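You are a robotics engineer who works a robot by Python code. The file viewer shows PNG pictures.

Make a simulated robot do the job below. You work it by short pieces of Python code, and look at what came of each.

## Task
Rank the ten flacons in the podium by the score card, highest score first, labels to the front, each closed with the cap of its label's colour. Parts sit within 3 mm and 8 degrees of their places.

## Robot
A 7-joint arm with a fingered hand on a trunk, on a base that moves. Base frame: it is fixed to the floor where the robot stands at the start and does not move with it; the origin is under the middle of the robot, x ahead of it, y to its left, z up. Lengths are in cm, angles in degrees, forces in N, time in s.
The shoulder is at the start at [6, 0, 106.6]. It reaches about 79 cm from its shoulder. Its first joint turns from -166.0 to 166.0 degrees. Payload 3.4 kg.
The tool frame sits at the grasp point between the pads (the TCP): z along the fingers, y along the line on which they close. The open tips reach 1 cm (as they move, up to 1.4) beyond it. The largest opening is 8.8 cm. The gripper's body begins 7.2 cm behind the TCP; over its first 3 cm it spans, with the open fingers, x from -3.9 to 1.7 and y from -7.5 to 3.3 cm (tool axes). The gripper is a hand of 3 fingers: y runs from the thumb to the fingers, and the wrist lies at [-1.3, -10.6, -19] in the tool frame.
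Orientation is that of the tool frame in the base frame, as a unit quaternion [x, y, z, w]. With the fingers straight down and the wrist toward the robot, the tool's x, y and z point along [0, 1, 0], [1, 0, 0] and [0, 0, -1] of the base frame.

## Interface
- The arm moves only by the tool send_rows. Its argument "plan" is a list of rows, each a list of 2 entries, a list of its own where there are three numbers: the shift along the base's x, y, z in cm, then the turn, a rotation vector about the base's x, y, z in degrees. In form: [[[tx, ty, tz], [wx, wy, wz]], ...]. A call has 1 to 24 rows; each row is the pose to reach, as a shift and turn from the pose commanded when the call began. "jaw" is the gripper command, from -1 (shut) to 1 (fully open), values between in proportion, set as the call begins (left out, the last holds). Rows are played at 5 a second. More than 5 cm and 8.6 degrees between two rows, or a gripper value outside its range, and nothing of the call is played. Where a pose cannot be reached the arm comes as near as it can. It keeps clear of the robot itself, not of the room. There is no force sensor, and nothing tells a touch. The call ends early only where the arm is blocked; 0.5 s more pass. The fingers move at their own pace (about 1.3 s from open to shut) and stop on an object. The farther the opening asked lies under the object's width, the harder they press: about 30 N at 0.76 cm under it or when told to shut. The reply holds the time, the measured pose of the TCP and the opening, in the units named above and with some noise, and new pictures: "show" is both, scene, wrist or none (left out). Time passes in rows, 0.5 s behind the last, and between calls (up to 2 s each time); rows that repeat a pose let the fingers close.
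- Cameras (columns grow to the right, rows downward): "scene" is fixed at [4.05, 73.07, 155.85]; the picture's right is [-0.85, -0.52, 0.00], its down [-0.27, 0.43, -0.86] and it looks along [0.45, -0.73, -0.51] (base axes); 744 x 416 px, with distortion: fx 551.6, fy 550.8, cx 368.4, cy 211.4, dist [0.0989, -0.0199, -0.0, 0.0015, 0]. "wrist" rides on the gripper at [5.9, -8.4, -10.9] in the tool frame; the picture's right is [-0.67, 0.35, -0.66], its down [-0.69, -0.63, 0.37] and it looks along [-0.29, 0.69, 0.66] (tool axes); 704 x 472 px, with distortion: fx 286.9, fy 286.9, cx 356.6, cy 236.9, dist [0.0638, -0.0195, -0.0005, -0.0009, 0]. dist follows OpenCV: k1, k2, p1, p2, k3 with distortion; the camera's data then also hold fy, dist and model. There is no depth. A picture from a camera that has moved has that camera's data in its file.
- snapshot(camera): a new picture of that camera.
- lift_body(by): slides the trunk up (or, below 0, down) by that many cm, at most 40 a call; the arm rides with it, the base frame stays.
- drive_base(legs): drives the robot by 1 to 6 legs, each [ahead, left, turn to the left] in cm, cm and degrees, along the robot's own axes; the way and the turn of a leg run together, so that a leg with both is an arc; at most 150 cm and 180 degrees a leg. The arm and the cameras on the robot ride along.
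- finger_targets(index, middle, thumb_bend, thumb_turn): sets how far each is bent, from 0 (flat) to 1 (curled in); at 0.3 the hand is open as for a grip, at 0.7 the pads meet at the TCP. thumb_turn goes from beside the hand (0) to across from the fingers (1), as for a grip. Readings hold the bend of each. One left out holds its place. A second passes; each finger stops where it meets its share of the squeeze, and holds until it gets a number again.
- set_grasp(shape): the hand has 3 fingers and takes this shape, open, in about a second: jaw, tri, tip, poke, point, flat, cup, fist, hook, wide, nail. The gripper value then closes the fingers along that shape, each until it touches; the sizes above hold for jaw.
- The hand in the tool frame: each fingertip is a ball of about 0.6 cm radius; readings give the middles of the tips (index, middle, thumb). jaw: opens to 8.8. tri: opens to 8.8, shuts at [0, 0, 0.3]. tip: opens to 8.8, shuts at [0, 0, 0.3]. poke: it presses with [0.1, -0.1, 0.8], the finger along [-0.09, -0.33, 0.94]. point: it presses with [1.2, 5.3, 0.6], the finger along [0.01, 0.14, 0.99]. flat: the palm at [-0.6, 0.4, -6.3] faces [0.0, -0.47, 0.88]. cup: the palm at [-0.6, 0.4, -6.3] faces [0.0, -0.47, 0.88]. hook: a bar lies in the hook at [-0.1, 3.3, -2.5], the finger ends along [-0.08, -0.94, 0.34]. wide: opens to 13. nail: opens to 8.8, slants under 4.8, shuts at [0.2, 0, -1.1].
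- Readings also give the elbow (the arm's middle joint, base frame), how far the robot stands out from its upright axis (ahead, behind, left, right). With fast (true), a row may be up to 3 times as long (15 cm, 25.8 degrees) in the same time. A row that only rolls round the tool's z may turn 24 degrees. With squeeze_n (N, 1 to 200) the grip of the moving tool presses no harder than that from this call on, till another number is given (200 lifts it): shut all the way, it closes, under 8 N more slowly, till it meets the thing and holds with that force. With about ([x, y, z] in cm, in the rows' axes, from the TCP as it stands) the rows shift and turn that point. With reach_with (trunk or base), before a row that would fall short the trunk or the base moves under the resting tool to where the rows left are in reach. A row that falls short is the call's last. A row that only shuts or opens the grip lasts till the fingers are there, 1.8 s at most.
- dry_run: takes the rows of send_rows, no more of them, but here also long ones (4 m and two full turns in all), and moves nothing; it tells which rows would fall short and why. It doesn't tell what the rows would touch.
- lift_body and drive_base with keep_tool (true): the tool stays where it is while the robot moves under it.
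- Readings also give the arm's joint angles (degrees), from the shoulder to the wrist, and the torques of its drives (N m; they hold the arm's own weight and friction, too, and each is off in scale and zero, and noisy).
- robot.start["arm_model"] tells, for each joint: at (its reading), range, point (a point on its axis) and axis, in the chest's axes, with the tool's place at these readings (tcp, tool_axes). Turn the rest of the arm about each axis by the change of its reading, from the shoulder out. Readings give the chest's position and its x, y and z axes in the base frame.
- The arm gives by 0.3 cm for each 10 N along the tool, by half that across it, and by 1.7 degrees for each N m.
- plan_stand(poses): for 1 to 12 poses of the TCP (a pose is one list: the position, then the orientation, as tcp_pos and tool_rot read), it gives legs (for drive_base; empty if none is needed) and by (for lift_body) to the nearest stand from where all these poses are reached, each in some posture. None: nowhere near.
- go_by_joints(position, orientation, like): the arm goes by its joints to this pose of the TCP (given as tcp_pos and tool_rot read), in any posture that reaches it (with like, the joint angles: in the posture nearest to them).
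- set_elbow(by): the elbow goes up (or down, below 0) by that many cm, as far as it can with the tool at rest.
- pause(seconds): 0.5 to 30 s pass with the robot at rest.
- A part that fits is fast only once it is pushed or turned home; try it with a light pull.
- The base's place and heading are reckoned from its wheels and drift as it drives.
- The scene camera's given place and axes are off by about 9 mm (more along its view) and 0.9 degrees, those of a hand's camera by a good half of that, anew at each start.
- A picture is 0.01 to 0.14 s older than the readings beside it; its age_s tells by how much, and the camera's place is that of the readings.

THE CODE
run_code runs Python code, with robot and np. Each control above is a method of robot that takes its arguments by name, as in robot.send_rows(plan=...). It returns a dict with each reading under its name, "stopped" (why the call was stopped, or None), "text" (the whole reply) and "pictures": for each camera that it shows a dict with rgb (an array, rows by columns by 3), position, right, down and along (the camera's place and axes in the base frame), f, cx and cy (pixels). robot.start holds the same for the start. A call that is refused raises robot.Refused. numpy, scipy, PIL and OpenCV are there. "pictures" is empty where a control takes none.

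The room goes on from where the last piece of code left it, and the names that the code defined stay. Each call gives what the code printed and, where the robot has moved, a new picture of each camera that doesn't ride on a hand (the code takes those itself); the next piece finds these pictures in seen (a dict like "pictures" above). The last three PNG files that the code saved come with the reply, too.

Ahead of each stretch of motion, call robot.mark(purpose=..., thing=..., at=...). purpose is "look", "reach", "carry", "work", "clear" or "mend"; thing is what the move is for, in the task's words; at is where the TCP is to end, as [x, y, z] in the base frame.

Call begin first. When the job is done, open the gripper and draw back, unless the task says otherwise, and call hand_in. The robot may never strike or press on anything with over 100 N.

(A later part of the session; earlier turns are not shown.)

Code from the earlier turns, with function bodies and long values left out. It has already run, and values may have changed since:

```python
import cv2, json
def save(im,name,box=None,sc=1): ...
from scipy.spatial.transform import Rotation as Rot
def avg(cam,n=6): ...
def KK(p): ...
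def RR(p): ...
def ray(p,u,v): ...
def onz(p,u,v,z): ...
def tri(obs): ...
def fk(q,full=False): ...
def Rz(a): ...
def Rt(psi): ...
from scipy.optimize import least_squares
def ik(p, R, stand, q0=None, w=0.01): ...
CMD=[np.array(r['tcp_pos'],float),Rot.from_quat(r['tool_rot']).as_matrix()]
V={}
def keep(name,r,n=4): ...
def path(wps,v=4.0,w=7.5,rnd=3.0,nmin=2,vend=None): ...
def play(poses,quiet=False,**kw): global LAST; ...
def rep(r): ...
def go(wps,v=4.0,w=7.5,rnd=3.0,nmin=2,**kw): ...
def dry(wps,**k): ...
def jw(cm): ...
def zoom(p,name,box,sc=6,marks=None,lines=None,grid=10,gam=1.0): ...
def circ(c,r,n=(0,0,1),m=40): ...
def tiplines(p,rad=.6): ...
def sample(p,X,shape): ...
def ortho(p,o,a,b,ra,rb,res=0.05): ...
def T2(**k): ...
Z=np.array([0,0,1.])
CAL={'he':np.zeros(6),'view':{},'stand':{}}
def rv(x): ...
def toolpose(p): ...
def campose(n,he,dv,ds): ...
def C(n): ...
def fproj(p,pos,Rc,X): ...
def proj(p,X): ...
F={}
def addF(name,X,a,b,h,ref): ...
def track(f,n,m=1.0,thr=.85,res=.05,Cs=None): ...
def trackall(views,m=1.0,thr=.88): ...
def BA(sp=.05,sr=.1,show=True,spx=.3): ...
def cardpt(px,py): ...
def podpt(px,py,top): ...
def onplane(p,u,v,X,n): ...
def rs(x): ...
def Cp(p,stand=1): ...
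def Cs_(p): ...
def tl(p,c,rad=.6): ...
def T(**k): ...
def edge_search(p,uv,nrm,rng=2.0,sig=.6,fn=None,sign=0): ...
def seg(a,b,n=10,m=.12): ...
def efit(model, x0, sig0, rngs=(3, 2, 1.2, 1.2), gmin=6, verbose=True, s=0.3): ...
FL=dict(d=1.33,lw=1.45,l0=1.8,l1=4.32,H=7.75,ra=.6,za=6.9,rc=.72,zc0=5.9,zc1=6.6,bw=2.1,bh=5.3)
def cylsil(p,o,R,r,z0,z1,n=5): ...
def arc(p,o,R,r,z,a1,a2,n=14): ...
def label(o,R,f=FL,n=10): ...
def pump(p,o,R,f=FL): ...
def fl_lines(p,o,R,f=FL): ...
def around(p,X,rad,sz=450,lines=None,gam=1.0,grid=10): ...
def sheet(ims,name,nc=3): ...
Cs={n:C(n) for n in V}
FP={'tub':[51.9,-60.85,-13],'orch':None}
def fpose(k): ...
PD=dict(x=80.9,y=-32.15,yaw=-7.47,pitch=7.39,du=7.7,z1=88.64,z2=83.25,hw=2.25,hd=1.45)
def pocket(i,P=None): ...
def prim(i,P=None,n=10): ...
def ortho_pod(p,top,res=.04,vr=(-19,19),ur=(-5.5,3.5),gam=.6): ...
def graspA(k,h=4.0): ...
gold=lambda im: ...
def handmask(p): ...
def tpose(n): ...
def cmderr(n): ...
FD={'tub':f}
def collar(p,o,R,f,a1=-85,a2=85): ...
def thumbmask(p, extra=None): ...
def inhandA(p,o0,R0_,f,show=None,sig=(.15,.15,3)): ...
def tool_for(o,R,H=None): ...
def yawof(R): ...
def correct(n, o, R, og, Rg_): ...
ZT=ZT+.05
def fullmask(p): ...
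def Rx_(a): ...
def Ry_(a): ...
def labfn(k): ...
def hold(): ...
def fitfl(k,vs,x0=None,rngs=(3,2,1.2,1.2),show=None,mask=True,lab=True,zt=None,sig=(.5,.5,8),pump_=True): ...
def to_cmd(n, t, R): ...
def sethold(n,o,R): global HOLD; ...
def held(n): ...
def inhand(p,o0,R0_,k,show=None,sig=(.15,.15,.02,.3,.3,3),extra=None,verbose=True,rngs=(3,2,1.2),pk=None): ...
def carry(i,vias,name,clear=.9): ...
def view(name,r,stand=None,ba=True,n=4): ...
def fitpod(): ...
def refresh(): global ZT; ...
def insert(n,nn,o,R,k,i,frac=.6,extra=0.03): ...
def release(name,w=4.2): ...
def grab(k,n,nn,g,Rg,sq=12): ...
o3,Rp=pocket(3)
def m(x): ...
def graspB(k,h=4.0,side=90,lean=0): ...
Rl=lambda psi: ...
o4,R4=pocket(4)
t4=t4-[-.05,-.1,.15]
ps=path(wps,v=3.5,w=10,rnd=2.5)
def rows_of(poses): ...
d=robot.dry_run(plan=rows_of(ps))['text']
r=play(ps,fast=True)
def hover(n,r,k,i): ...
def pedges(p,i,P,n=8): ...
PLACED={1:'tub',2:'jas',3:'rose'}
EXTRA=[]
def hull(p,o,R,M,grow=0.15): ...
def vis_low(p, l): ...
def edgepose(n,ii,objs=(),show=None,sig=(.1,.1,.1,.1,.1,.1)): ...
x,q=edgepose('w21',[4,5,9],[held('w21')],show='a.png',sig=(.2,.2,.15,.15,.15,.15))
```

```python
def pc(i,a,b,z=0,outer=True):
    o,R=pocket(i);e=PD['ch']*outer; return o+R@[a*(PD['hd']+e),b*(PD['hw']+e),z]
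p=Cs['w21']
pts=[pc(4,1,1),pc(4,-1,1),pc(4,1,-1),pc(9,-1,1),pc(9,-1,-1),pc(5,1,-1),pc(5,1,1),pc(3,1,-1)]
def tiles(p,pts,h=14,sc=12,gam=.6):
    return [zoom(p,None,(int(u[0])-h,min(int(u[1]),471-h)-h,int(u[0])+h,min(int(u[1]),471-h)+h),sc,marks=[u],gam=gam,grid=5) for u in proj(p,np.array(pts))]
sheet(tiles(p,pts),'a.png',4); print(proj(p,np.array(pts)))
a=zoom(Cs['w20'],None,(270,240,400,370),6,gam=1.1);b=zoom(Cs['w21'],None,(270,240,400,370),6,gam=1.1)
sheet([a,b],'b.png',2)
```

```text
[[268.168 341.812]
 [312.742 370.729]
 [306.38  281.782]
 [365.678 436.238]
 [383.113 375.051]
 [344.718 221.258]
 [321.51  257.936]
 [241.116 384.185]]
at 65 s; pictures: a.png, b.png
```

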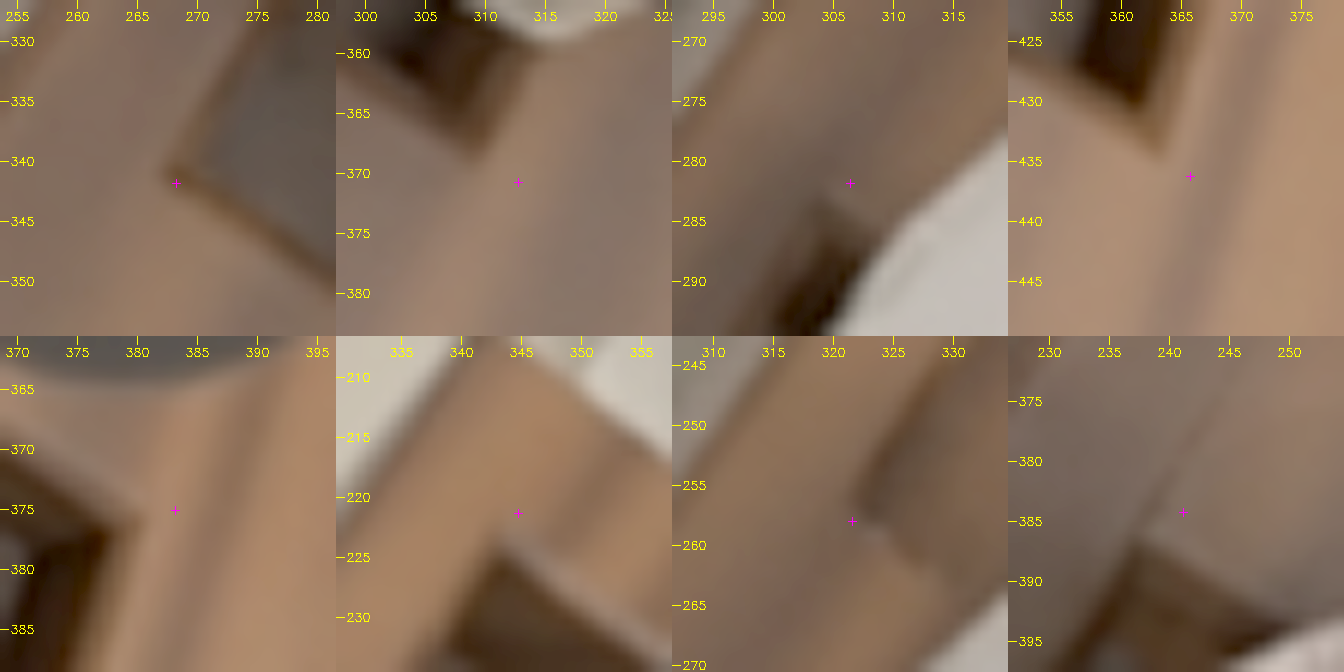

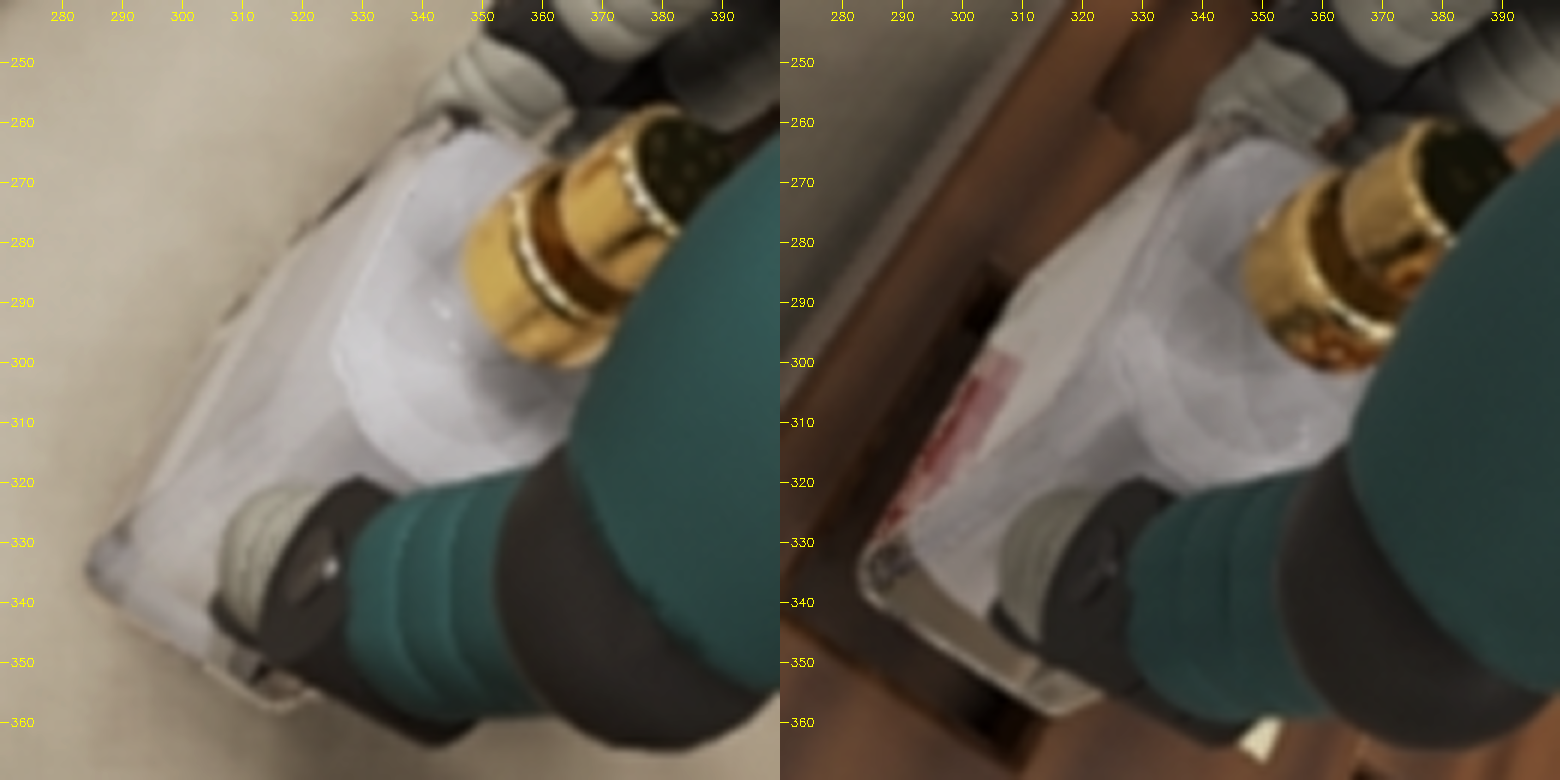

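```python
obs=[((4,1,1),(267.2,340.9)),((4,-1,1),(309.4,369.7)),((4,1,-1),(304,282.3)),((9,-1,1),(363.7,435.3)),((9,-1,-1),(380.4,375.5)),((5,1,-1),(343,222.8)),((5,1,1),(321,257.3)),((3,1,-1),(237.3,385))]
p=Cs['w21'];t=tpose('w21')[0]
def rs(x):
    D=rv(x[3:6]);pos=t+x[:3]+D@(p['position']-t);Rc=RR(p)@D.T
    X=np.array([pocket(i)[0]+pocket(i)[1]@[a*(PD['hd']+PD['ch']+x[6]),b*(PD['hw']+PD['ch']+x[6]),0] for (i,a,b),u in obs]+[F['t9']['X']])
    return np.r_[((fproj(p,pos,Rc,X)-np.array([u for _,u in obs]+[F['t9']['obs']['w21']]))/np.array([.5]*8+[.2])[:,None]).ravel(),x/[.2,.2,.15,.15,.15,.15,.1]]
x=least_squares(rs,np.zeros(7)).x;print(x,rs(x))
CAL['view']['w21']=x[:6];Cs['w21']=C('w21')
for (i,a,b),u in obs:
    pass
t,Rw=tpose('w20');o0,R0_=inhand(Cs['w20'],*fpose('iris'),'iris',verbose=False); sethold('w20',o0,R0_)
sc=Cs_(avg('scene',6))
o,R=inhand(Cs['w21'],*held('w21'),'iris','a.png',sig=(.06,.06,.04,.7,.7,1.5),extra=[sc],pk=4)
print('offset',(o-o4)@R4,np.degrees(Rot.from_matrix(R4.T@R).as_rotvec()))
```

```text
[-0.173 -0.035  0.03  -0.061 -0.164  0.076 -0.059] [-1.019  0.393  0.728 -1.347  0.821  0.391 -0.176 -0.2    1.224 -0.197  0.622 -2.088 -1.133  0.438  1.367  1.124 -1.131  0.399 -0.864 -0.177  0.202 -0.407
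 -1.096  0.505 -0.593]
HOLD [-1.036 -0.271  4.041] [  9.504  -9.213 -89.675]
fit [-0.108 -0.048 -0.147 -0.392  0.292  2.655] 
  sd [0.013 0.021 0.022 0.433 0.343 0.848] n 58 / 80 med 0.3
offset [-0.224  0.033  0.976] [-0.417 -0.016  2.848]
at 65 s; pictures: a.png
```

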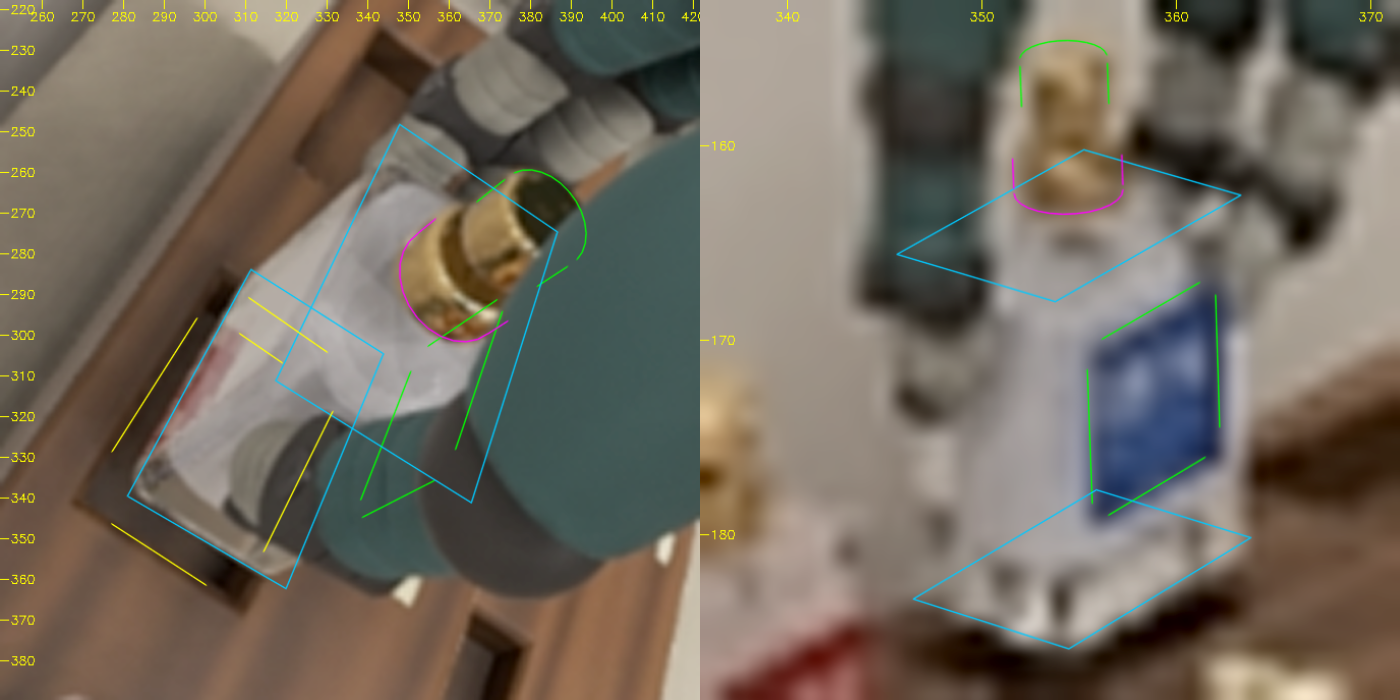

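```python
R=Rz(-1.8)@R; o=o+R4@[.04,0,0.05]; sethold('w21',o,R)
def insert(n,nn,o,R,k,i,frac=.6,extra=0.18):
    oi,Ri=pocket(i); e=Rot.from_matrix(Ri.T@R).as_rotvec(); print('offset',(o-oi)@Ri)
    Rgo=Ri@Rot.from_rotvec(e*[1-frac,1-frac,0]).as_matrix()
    tg,Rg=correct(n,o,R,oi-[0,0,PD['dep']+extra],Rgo); h=(o-oi)[2]+PD['dep']+extra
    r=go([(tg+[0,0,h-.45],Rg),(tg,Rg)],v=.8,rnd=.3)
    p=view(nn,r); print(cmderr(nn)); sc=Cs_(avg('scene',4)); oi,Ri=pocket(i)
    o,R=inhand(p,*held(nn),k,'a.png',sig=(.1,.1,.1,1,1,2),extra=[sc],pk=i)
    print('offset in pocket frame',(o-oi)@Ri,np.degrees(Rot.from_matrix(Ri.T@R).as_rotvec())); return o,R
o,R=insert('w21','w22',o,R,'iris',4,extra=.12)
```

```text
HOLD [-1.132 -0.18   4.119] [  9.459  -9.683 -90.557]
offset [-0.182  0.033  1.026]
t 66.0 tcp [80.46, -39.47, 91.77] err [ 0.097 -0.086  0.376] rerr [ 0.091 -0.174  0.268] w 3.5 q [-53.9, 70.4, -70.4, 69.8, 26.6, 66.5, 96.3] 
   tips [[0.48, 2.15, 0.28], [-1.0, 2.27, 0.26], [-0.07, -2.64, 0.33]] tq [0.03, -9.55, -3.46, -1.1, -0.19, 0.34, -0.01] chestz 106.73
few features 1
ZT 80.113 pod 80.974 -31.801 -7.47
(array([-0.171, -0.082,  0.622]), array([ 0.194, -0.338,  0.191]))
fit [-0.059 -0.065 -0.147 -0.559  0.58   0.933] 
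  sd [0.014 0.023 0.024 0.53  0.366 0.943] n 56 / 80 med 0.19
offset in pocket frame [-0.095 -0.226 -1.448] [-0.559  0.446  0.945]
at 66 s; pictures: scene, a.png
```

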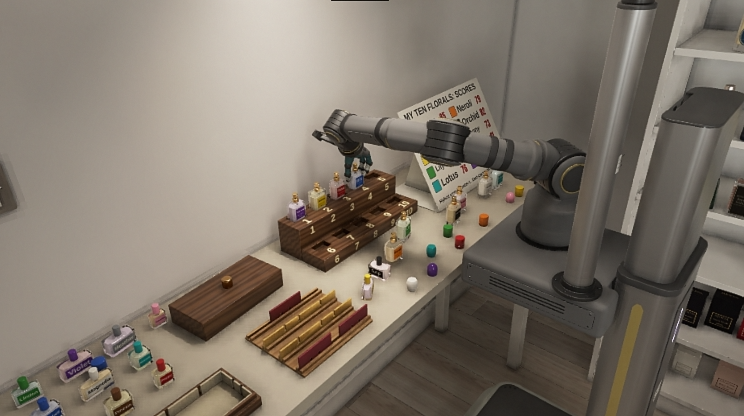

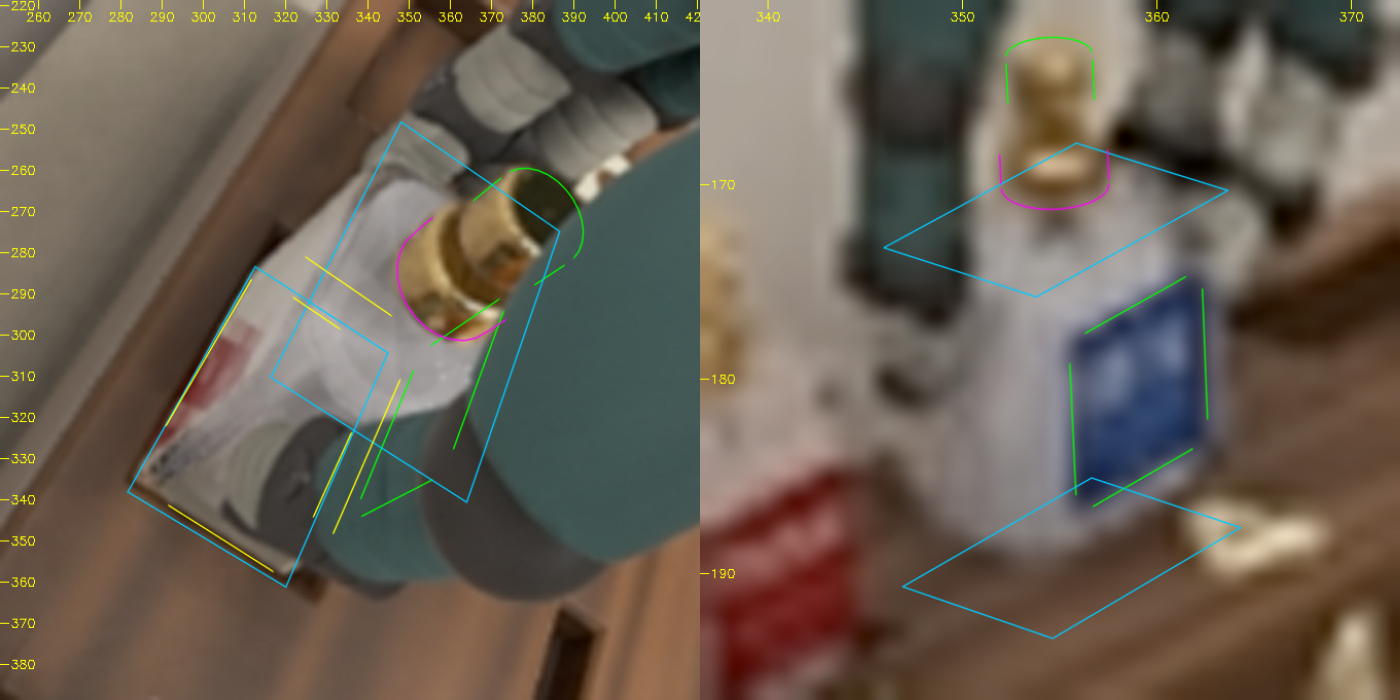

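```python
PLACED[4]='iris'
FP['gard']=np.array([53.3,-67.35,-10.5])
g,Rg=graspA('gard')
wps=[(CMD[0]+[0,0,7],None),([73,-39,99.5],Rl(-80)),([62,-45,99],Rt(-35)),([55,-60,96],Rg),(g+[0,0,8.5],Rg),(g+[0,0,5.2],Rg)]
ps=path(wps,v=4,w=8,rnd=2.5); d=robot.dry_run(plan=rows_of(ps[:24]))['text'];print(len(ps),d)
print(max(((P_+R_@[9.1,-9.4,-13.5]-o3)@Rp)[0] for P_,R_ in ps))
assert d.startswith('every row')
release('Iris flacon',5.2)
robot.mark(purpose='reach',thing='Gardenia flacon',at=g.round(1).tolist())
r=play(ps)
p=view('w23',r); print(cmderr('w23'))
save(p['rgb'],'b.png',None,2)
sheet([around(p,fpose('gard')[0]+[0,0,4],4,900,fl_lines(p,*fpose('gard'))+tl(V['w23'],p),gam=1.2)],'a.png')
```

```text
19 every row is in reach
fingertips at the last pose, as now bent (base frame): [[55.6, -67.2, 89.4], [55.4, -68.7, 89.4], [50.8, -66.8, 89.4]]
6.692139623449652
t 71.6 tcp [53.19, -67.35, 89.91] err [-0.128 -0.098  0.297] rerr [ 0.073 -0.088 -0.05 ] w 5.29 q [-81.9, -23.0, -132.4, 124.4, 37.7, 20.2, -86.7] 
   tips [[0.54, 3.24, 0.28], [-0.88, 3.16, 0.31], [0.04, -3.32, 0.24]] tq [-0.36, 6.09, 2.25, -3.57, 0.24, -0.02, -0.01] chestz 106.66
he [ 0.283 -0.319 -1.029  0.344 -0.128  0.406] +- [0.049 0.06  0.1   0.063 0.055 0.059] stand {0: array([-0.057, -0.169,  0.192]), 2: array([-0.111, -0.094,  0.027])} cost 43.203032172185544
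tips [[2.2, 0.6], [-1.2, -0.4], [-1.4, 1.2], [0.6, 0.2], [0.9, 0.8], [4.2, -1.0]]
w23 10 [ 0.046 -0.017  0.047  0.028 -0.03  -0.029]
ZT 80.095 pod 81.021 -31.840 -7.49
(array([-0.256, -0.221,  0.353]), array([ 0.166, -0.167, -0.14 ]))
at 72 s; pictures: scene, b.png, a.png
```

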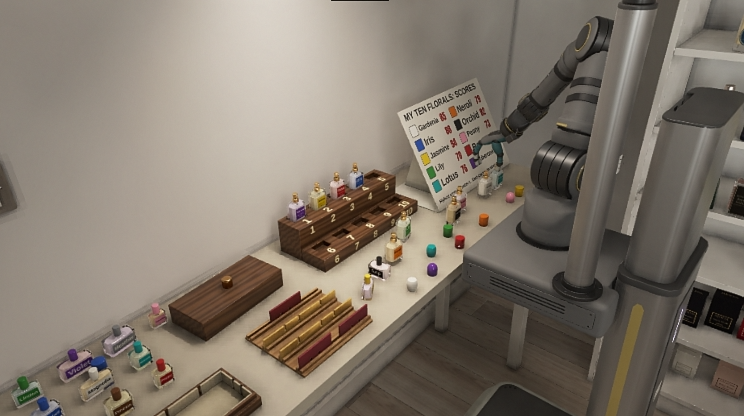

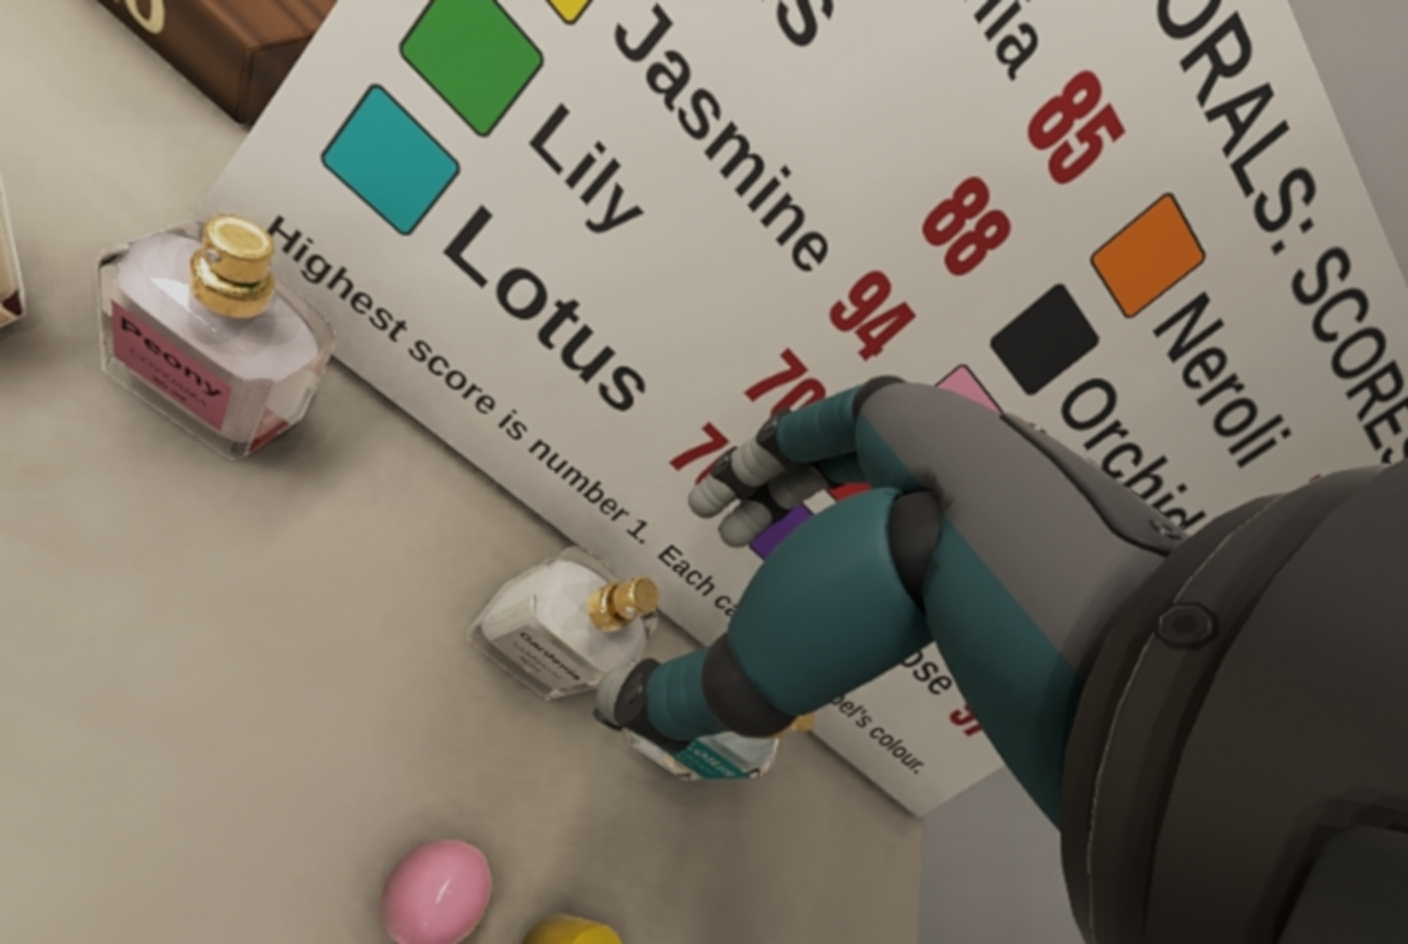

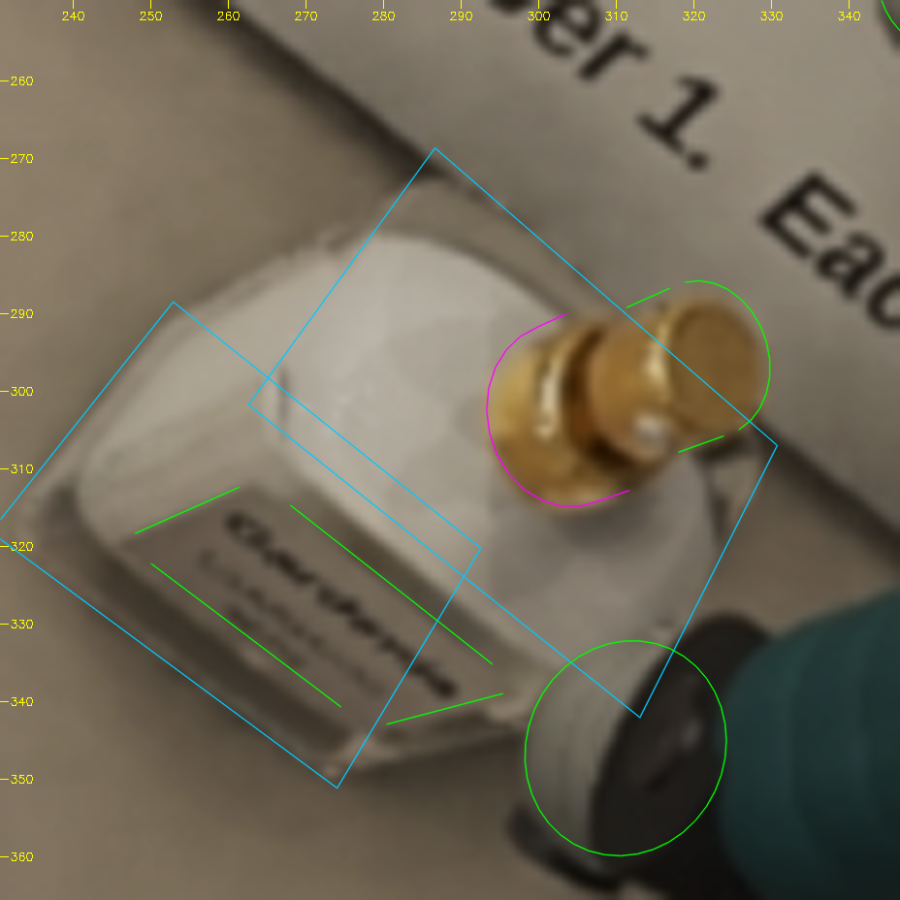

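```python
p=dict(Cs['w23']);p['mask']=thumbmask(p)
def m(x):
    o=np.array([x[0],x[1],ZT]);R=Rz(x[2]);l=label(o,R)
    return [(p,a,dict(fn=gold)) for a in pump(p,o,R)+collar(p,o,R,FL)]+[(p,l[3],dict(gmin=2)),(p,seg([-1.3,1.5,0.05],[-1.3,-1.5,0.05],10)@R.T+o,dict(gmin=2))]
x=efit(m,[53.25,-67.45,-10.5],[.3,.3,3],rngs=(2.5,1.5,1.2));FP['gard']=x;FD['gard']=dict(FL)
ims=[]
for ya in (-13,x[2],-8):
    o=np.array([x[0],x[1],ZT]);R=Rz(ya); im=ortho(p,o-R[:,0]*1.38,-R[:,1],-Z,(-2.4,2.4),(-5.4,.4),.0125)[0]; im=np.clip((im.astype(float)-30)*2,0,255).astype(np.uint8)
    for yy in range(0,im.shape[0],40): im[yy,::6]=(0,255,0)
    ims.append(im)
sheet(ims,'b.png')
g,Rg=graspA('gard')
grab('gard','w23','w24',g-[0,0,.05],Rg)
```

```text
fit [ 53.311 -67.367 -10.341] 
  sd [0.006 0.007 0.233] n 50 / 68 med 0.24
t 75.5 tcp [53.7, -67.13, 83.97] err [ 0.115 -0.082 -0.022] rerr [-0.053  0.098  0.135] w 2.09 q [-84.0, -36.3, -133.7, 124.3, 33.9, 9.0, -90.7] 
   tips [[0.53, 1.5, 0.29], [-0.87, 1.48, 0.27], [0.02, -1.84, 0.22]] tq [-0.22, 7.33, 2.95, -3.15, 0.1, 0.03, 0.02] chestz 106.66
he [ 0.295 -0.319 -1.029  0.339 -0.139  0.416] +- [0.049 0.06  0.1   0.063 0.054 0.057] stand {0: array([-0.074, -0.15 ,  0.194]), 2: array([-0.092, -0.091,  0.038])} cost 46.36098138980639
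tips [[2.3, 0.6], [-1.1, -0.4], [-1.4, 1.2], [0.6, 0.3], [1.0, 0.9], [4.3, -0.9]]
w24 6 [ 0.059  0.052 -0.021  0.03   0.039  0.025]
ZT 80.087 pod 81.054 -31.830 -7.49
(array([-0.116, -0.077,  0.152]), array([0.01 , 0.105, 0.045]))
fit [-0.202 -0.051  0.013  0.121  0.681 -3.336] 
  sd [0.011 0.014 0.019 0.221 0.179 0.32 ] n 56 / 144 med 0.1
HOLD [-0.336 -0.334  4.047] [0.459 0.208 3.52 ]
at 76 s; pictures: scene, b.png, a.png
```

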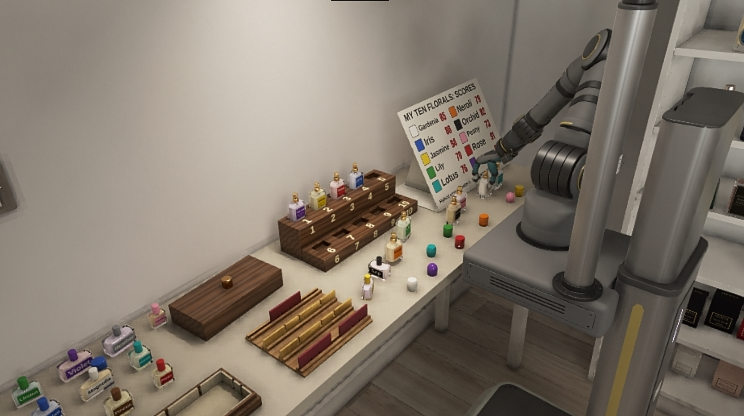

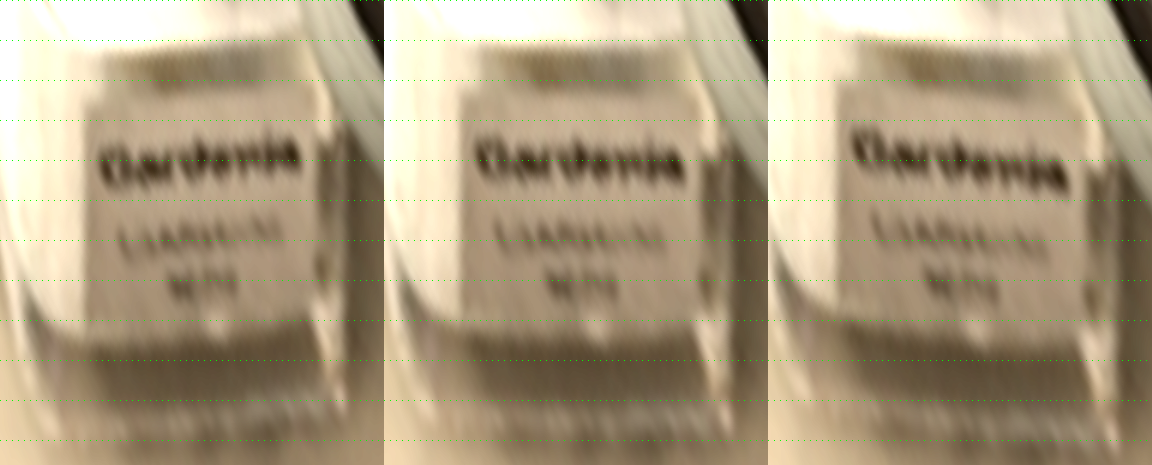

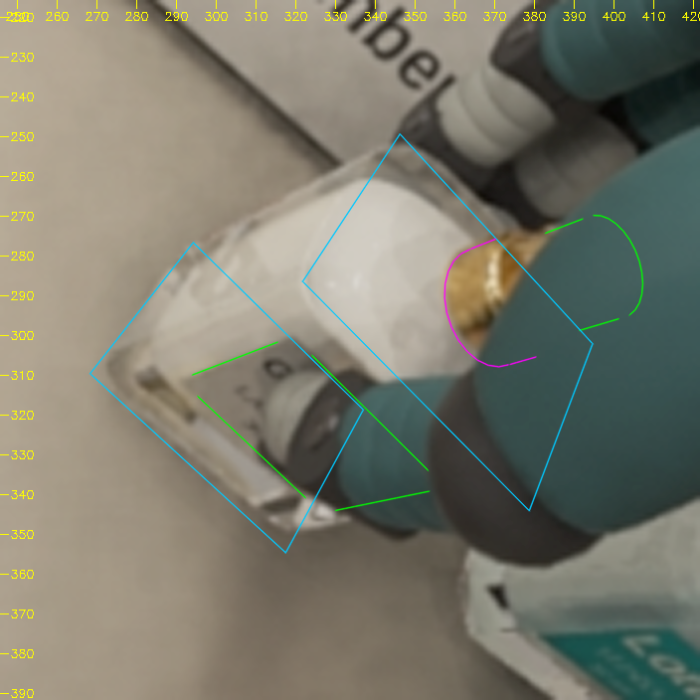

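```python
o3,Rp=pocket(3)
X=T(w2=(451.5,46.5),w0=(495.5,127),s=(397.5,112.5),w7=(593,202.5));print(X,(X[0]-o3)@Rp)
X=T(w3=(267.5,175.5),w2=(297,169.5),s=(438,212));print((X[0]-o3)@Rp)
wps=carry(5,[(CMD[0]+[0,0,7],None),([54,-62,95.5],None),([62,-46,97.5],'f'),([70,-43.5,97.5],'f')],'Gardenia')
ps=path(wps,v=4,rnd=2.5); d=robot.dry_run(plan=rows_of(ps[:24]))['text'];print(len(ps),d)
for P_,R_ in ps[4:]: print(((P_-o3)@Rp).round(1),((P_+R_@[-5,-6.5,-13.5]-o3)@Rp).round(1),((P_+R_@[-2.4,5,-4]-o3)@Rp).round(1))
```

```text
(array([ 74.668, -53.213, 106.44 ]), [array([0.1, 0.6]), array([-0.4, -0.8]), array([ 0. , -0.6]), array([-1. ,  1.6])]) [ -3.544 -22.034  17.41 ]
[-18.217 -21.834  -8.913]
15 every row is in reach
fingertips at the last pose, as now bent (base frame): [[81.0, -45.7, 93.6], [80.9, -47.1, 93.6], [77.6, -46.0, 93.7]]
[-21.8 -30.3   6.8] [-28.4 -35.   20.4] [-16.9 -32.8  10.9]
[-20.6 -26.7   7.3] [-27.1 -31.6  20.8] [-15.6 -29.1  11.3]
[-19.3 -23.1   7.7] [-25.8 -28.2  21.2] [-14.3 -25.4  11.7]
[-18.1 -19.5   8.1] [-24.4 -24.7  21.6] [-13.  -21.7  12.2]
[-16.2 -16.5   8.4] [-22.5 -21.8  21.9] [-11.1 -18.6  12.5]
[-13.  -14.7   8.5] [-19.3 -20.   21.9] [ -7.9 -16.7  12.5]
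[ -9.5 -13.4   8.4] [-15.8 -18.8  21.8] [ -4.4 -15.5  12.4]
[ -5.9 -13.6   7.9] [-12.1 -19.   21.3] [ -0.7 -15.7  11.9]
[ -2.2 -14.2   7.1] [ -8.5 -19.5  20.5] [  2.9 -16.2  11.1]
[ -0.1 -14.3   5.9] [ -6.4 -19.6  19.3] [  5.  -16.4   9.9]
[  0.3 -14.3   4.7] [ -6.  -19.6  18.2] [  5.4 -16.4   8.8]
at 76 s; pictures: scene
```

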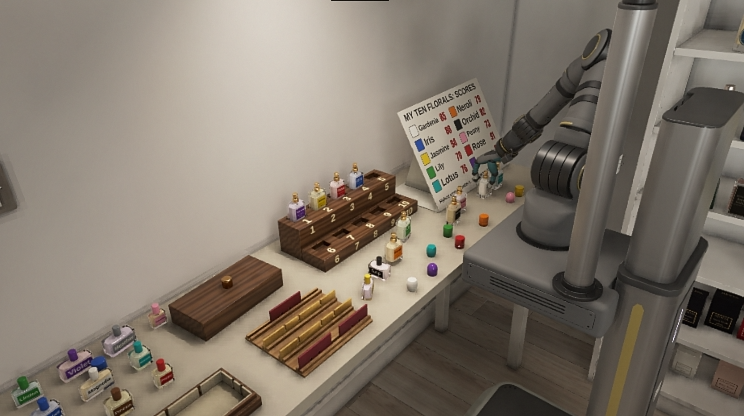

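```python
r=play(ps)
o,R=hover('w25',r,'gard',5)
save(Cs['w25']['rgb'],'b.png',None,2)
```

```text
t 79.5 tcp [79.52, -45.92, 93.88] err [0.017 0.134 0.102] rerr [-0.005  0.04   0.084] w 2.07 q [-41.2, 46.0, -61.7, 96.6, 78.9, 39.2, -59.1] 
   tips [[0.34, 1.55, 0.32], [-1.03, 1.58, 0.26], [0.02, -1.84, 0.22]] tq [0.48, -10.35, -4.09, -4.04, 0.34, -0.21, 0.0] chestz 106.58
he [ 0.303 -0.332 -1.035  0.321 -0.14   0.417] +- [0.049 0.058 0.099 0.061 0.054 0.055] stand {0: array([-0.101, -0.152,  0.205]), 2: array([-0.1  , -0.09 ,  0.042])} cost 48.61805371395754
tips [[2.3, 0.7], [-1.1, -0.3], [-1.3, 1.3], [0.6, 0.3], [1.2, 0.9], [4.5, -1.0]]
w25 4 [-0.056  0.021 -0.044  0.011  0.011 -0.003]
ZT 80.098 pod 81.047 -31.812 -7.47
(array([-0.003, -0.052,  0.225]), array([0.011, 0.241, 0.132]))
fit [-0.041 -0.01   0.011  1.379  0.748 -0.279] 
  sd [0.024 0.022 0.039 0.345 0.269 0.428] n 68 / 176 med 0.2
HOLD [-0.256 -0.433  4.034] [1.338 1.507 3.797]
offset in pocket frame [-0.077  0.113  0.922] [ 1.251  1.159 -0.17 ]
at 80 s; pictures: scene, a.png, b.png
```

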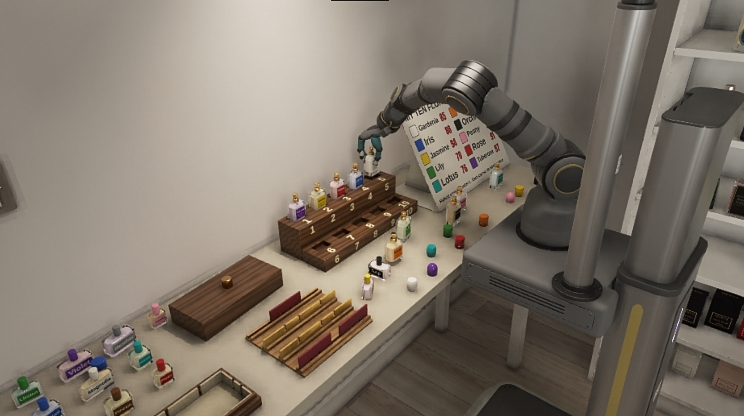

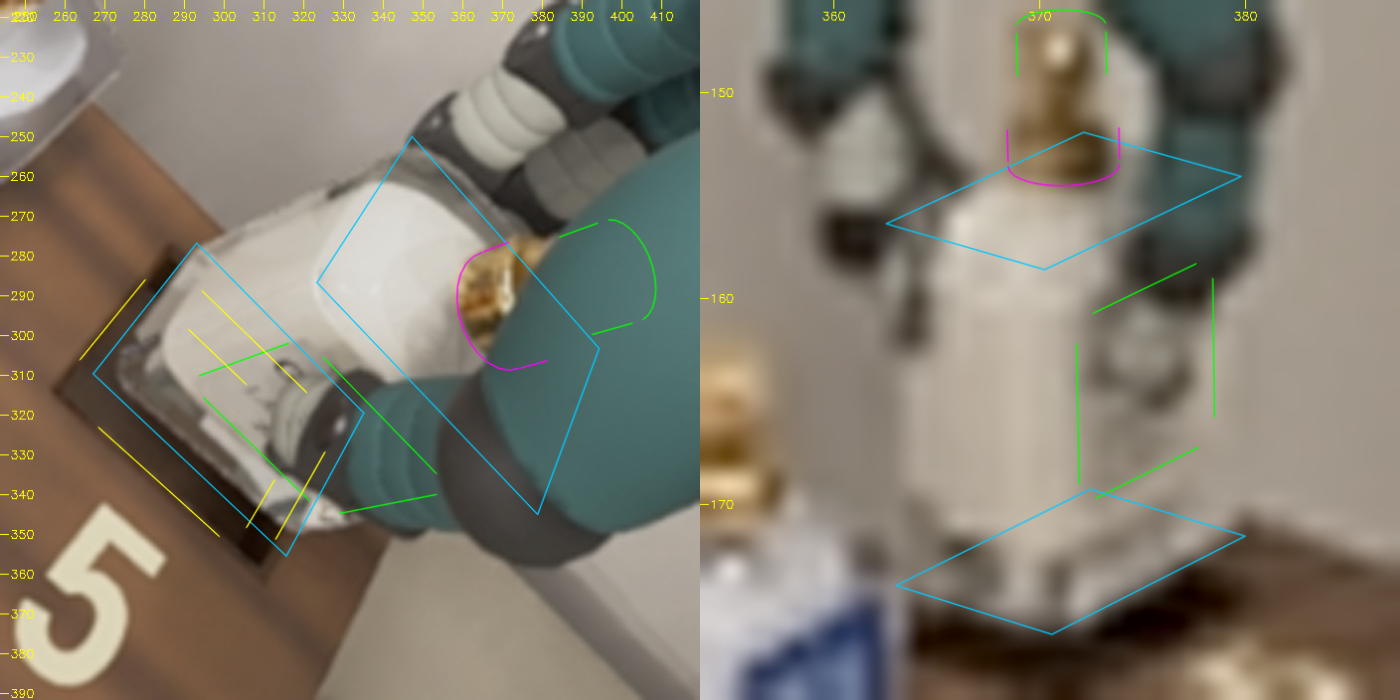

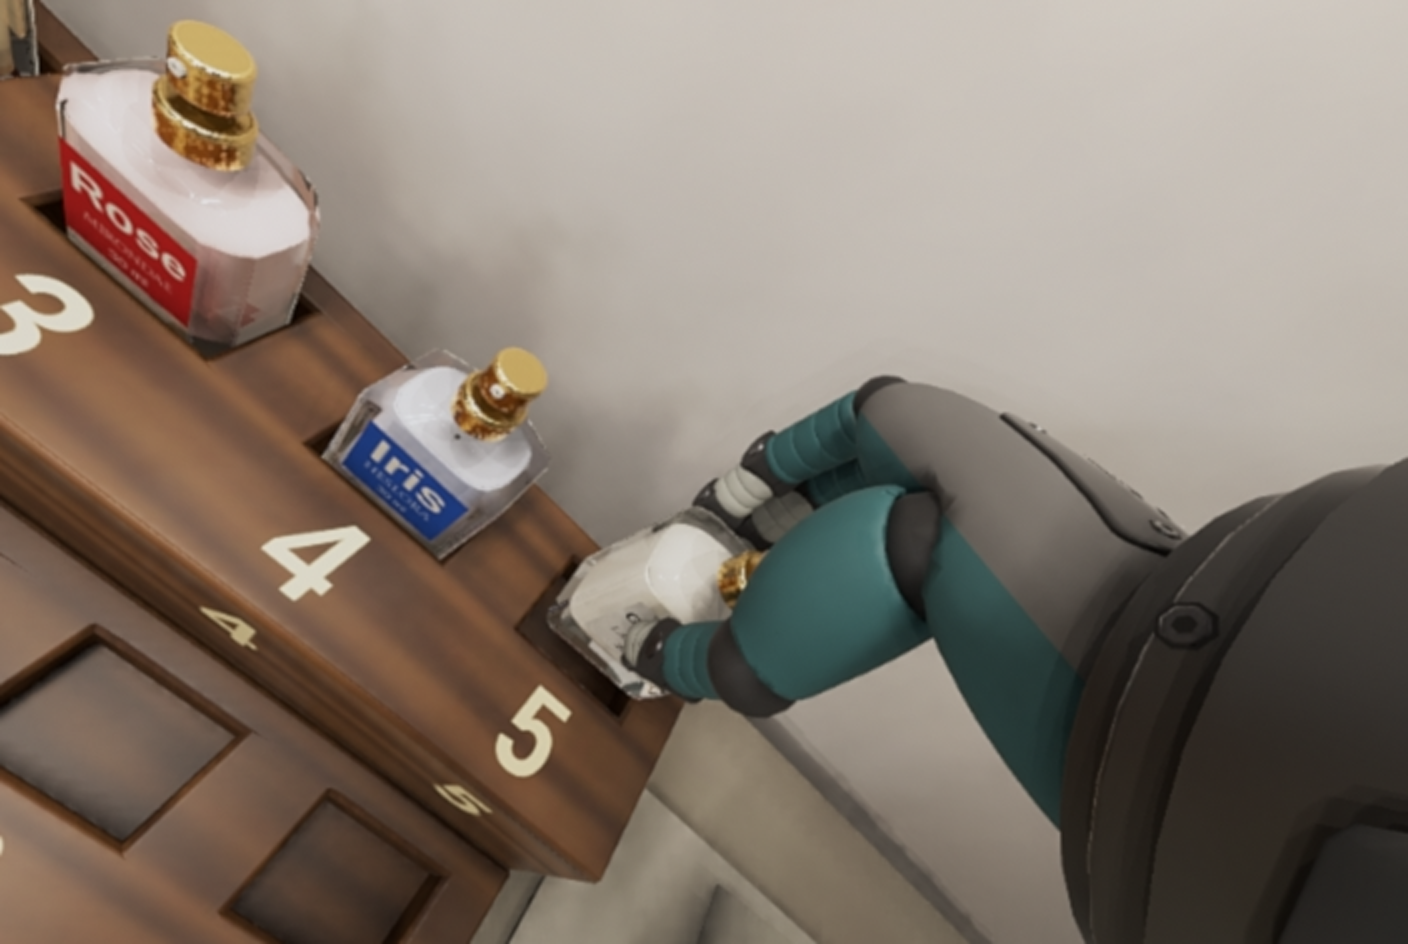

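```python
o5,R5=pocket(5)
o=o+R5@[.03,-.05,0]
o,R=insert('w25','w26',o,R,'gard',5,frac=.3,extra=.12)
```

```text
offset [-0.047  0.063  0.922]
t 81.0 tcp [79.39, -46.06, 92.3] err [-0.129  0.032  1.015] rerr [-0.091 -0.132 -0.086] w 2.11 q [-40.5, 47.4, -60.0, 97.7, 83.1, 37.2, -63.0] 
   tips [[0.5, 1.27, 0.33], [-0.9, 1.32, 0.3], [0.1, -2.15, 0.31]] tq [1.02, -2.91, -0.34, -0.18, -0.5, -0.23, -0.15] chestz 106.6
he [ 0.303 -0.326 -1.033  0.332 -0.139  0.416] +- [0.048 0.058 0.099 0.061 0.054 0.053] stand {0: array([-0.095, -0.153,  0.204]), 2: array([-0.1  , -0.087,  0.041])} cost 50.96972864004864
tips [[2.3, 0.7], [-1.1, -0.3], [-1.3, 1.3], [0.7, 0.3], [1.2, 0.9], [4.4, -0.9]]
w26 3 [-0.015  0.018  0.058  0.008  0.031  0.009]
ZT 80.089 pod 81.051 -31.815 -7.47
(array([-0.119, -0.045,  1.073]), array([-0.074, -0.054, -0.073]))
fit [ 0.023 -0.071 -0.072 -2.517 -2.868 -0.59 ] 
  sd [0.035 0.03  0.057 0.323 0.305 0.443] n 69 / 176 med 0.16
offset in pocket frame [ 0.125 -0.174 -0.78 ] [-1.282 -2.673 -0.771]
at 81 s; pictures: scene, a.png
```

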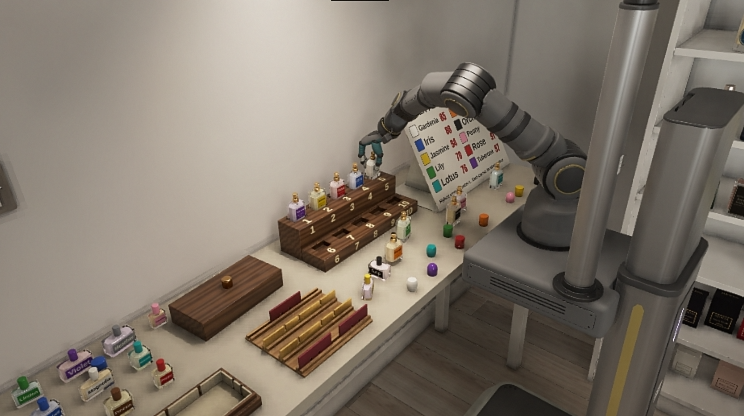

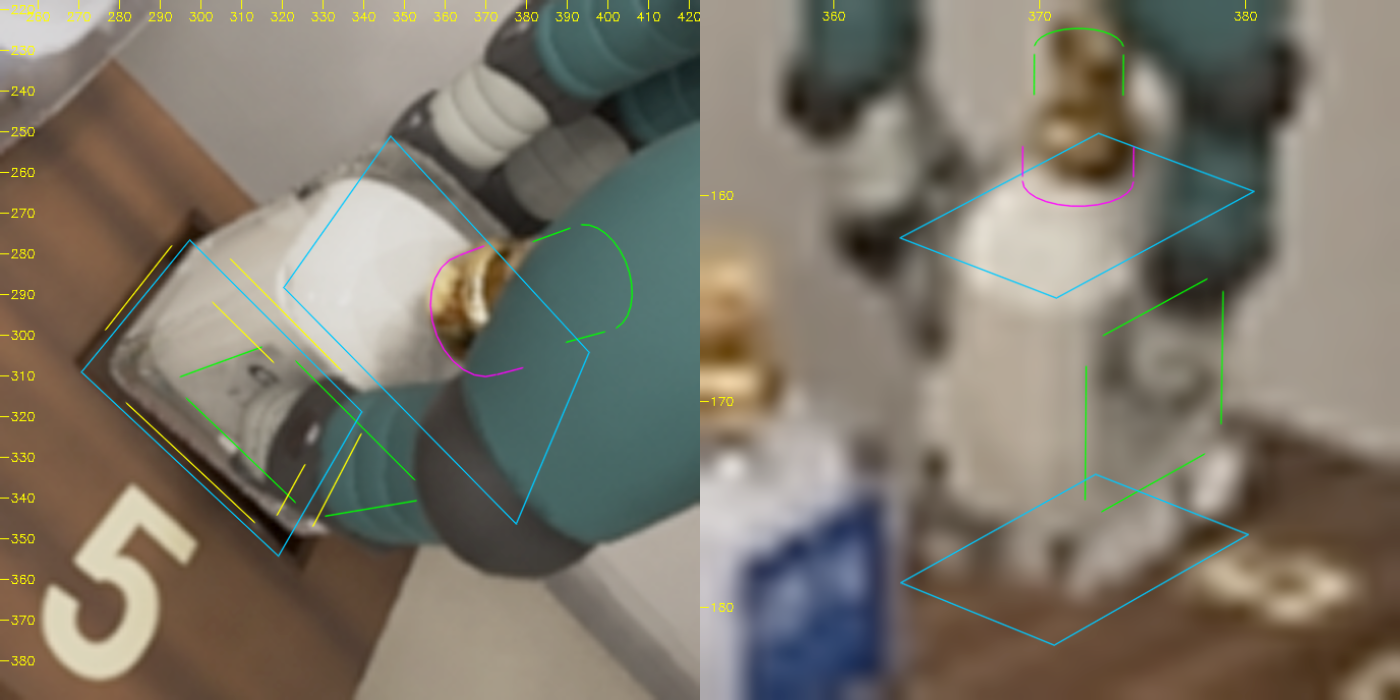

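```python
robot.mark(purpose='mend',thing='Gardenia flacon caught on the rim of pocket 5',at=(CMD[0]+[0,0,1.9]).round(1).tolist())
r=go([(CMD[0]+[0,0,1.9],None)],v=1)
p=view('w27',r); print(cmderr('w27')); sc=Cs_(avg('scene',8))
ims=[zoom(Cs[n],None,(255,235,395,375),5,gam=.8) for n in ('w24','w25','w26','w27')]
sheet(ims,'a.png',2)
o,R=held('w27')
sheet([around(sc,o+[0,0,3.5],6,700,None),around(sc,o+[0,0,3.5],6,700,fl_lines(sc,o,R))],'b.png',2)
```

```text
t 82.3 tcp [79.59, -46.09, 93.32] err [0.071 0.002 0.135] rerr [ 0.081  0.186 -0.009] w 2.02 q [-41.2, 46.4, -61.4, 97.1, 80.2, 38.3, -60.5] 
   tips [[0.47, 1.35, 0.3], [-0.99, 1.41, 0.25], [0.13, -1.93, 0.18]] tq [0.45, -9.45, -4.03, -4.33, 0.25, -0.19, 0.08] chestz 106.63
he [ 0.301 -0.327 -1.036  0.334 -0.139  0.416] +- [0.048 0.057 0.098 0.06  0.054 0.052] stand {0: array([-0.089, -0.15 ,  0.2  ]), 2: array([-0.099, -0.09 ,  0.041])} cost 51.36718077805627
tips [[2.3, 0.7], [-1.1, -0.3], [-1.3, 1.3], [0.6, 0.3], [1.1, 0.9], [4.4, -1.0]]
w27 3 [ 0.021 -0.027  0.006 -0.018 -0.009  0.011]
ZT 80.092 pod 81.048 -31.816 -7.48
(array([-0.028, -0.107,  0.236]), array([ 0.016,  0.277, -0.042]))
at 82 s; pictures: scene, a.png, b.png
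```

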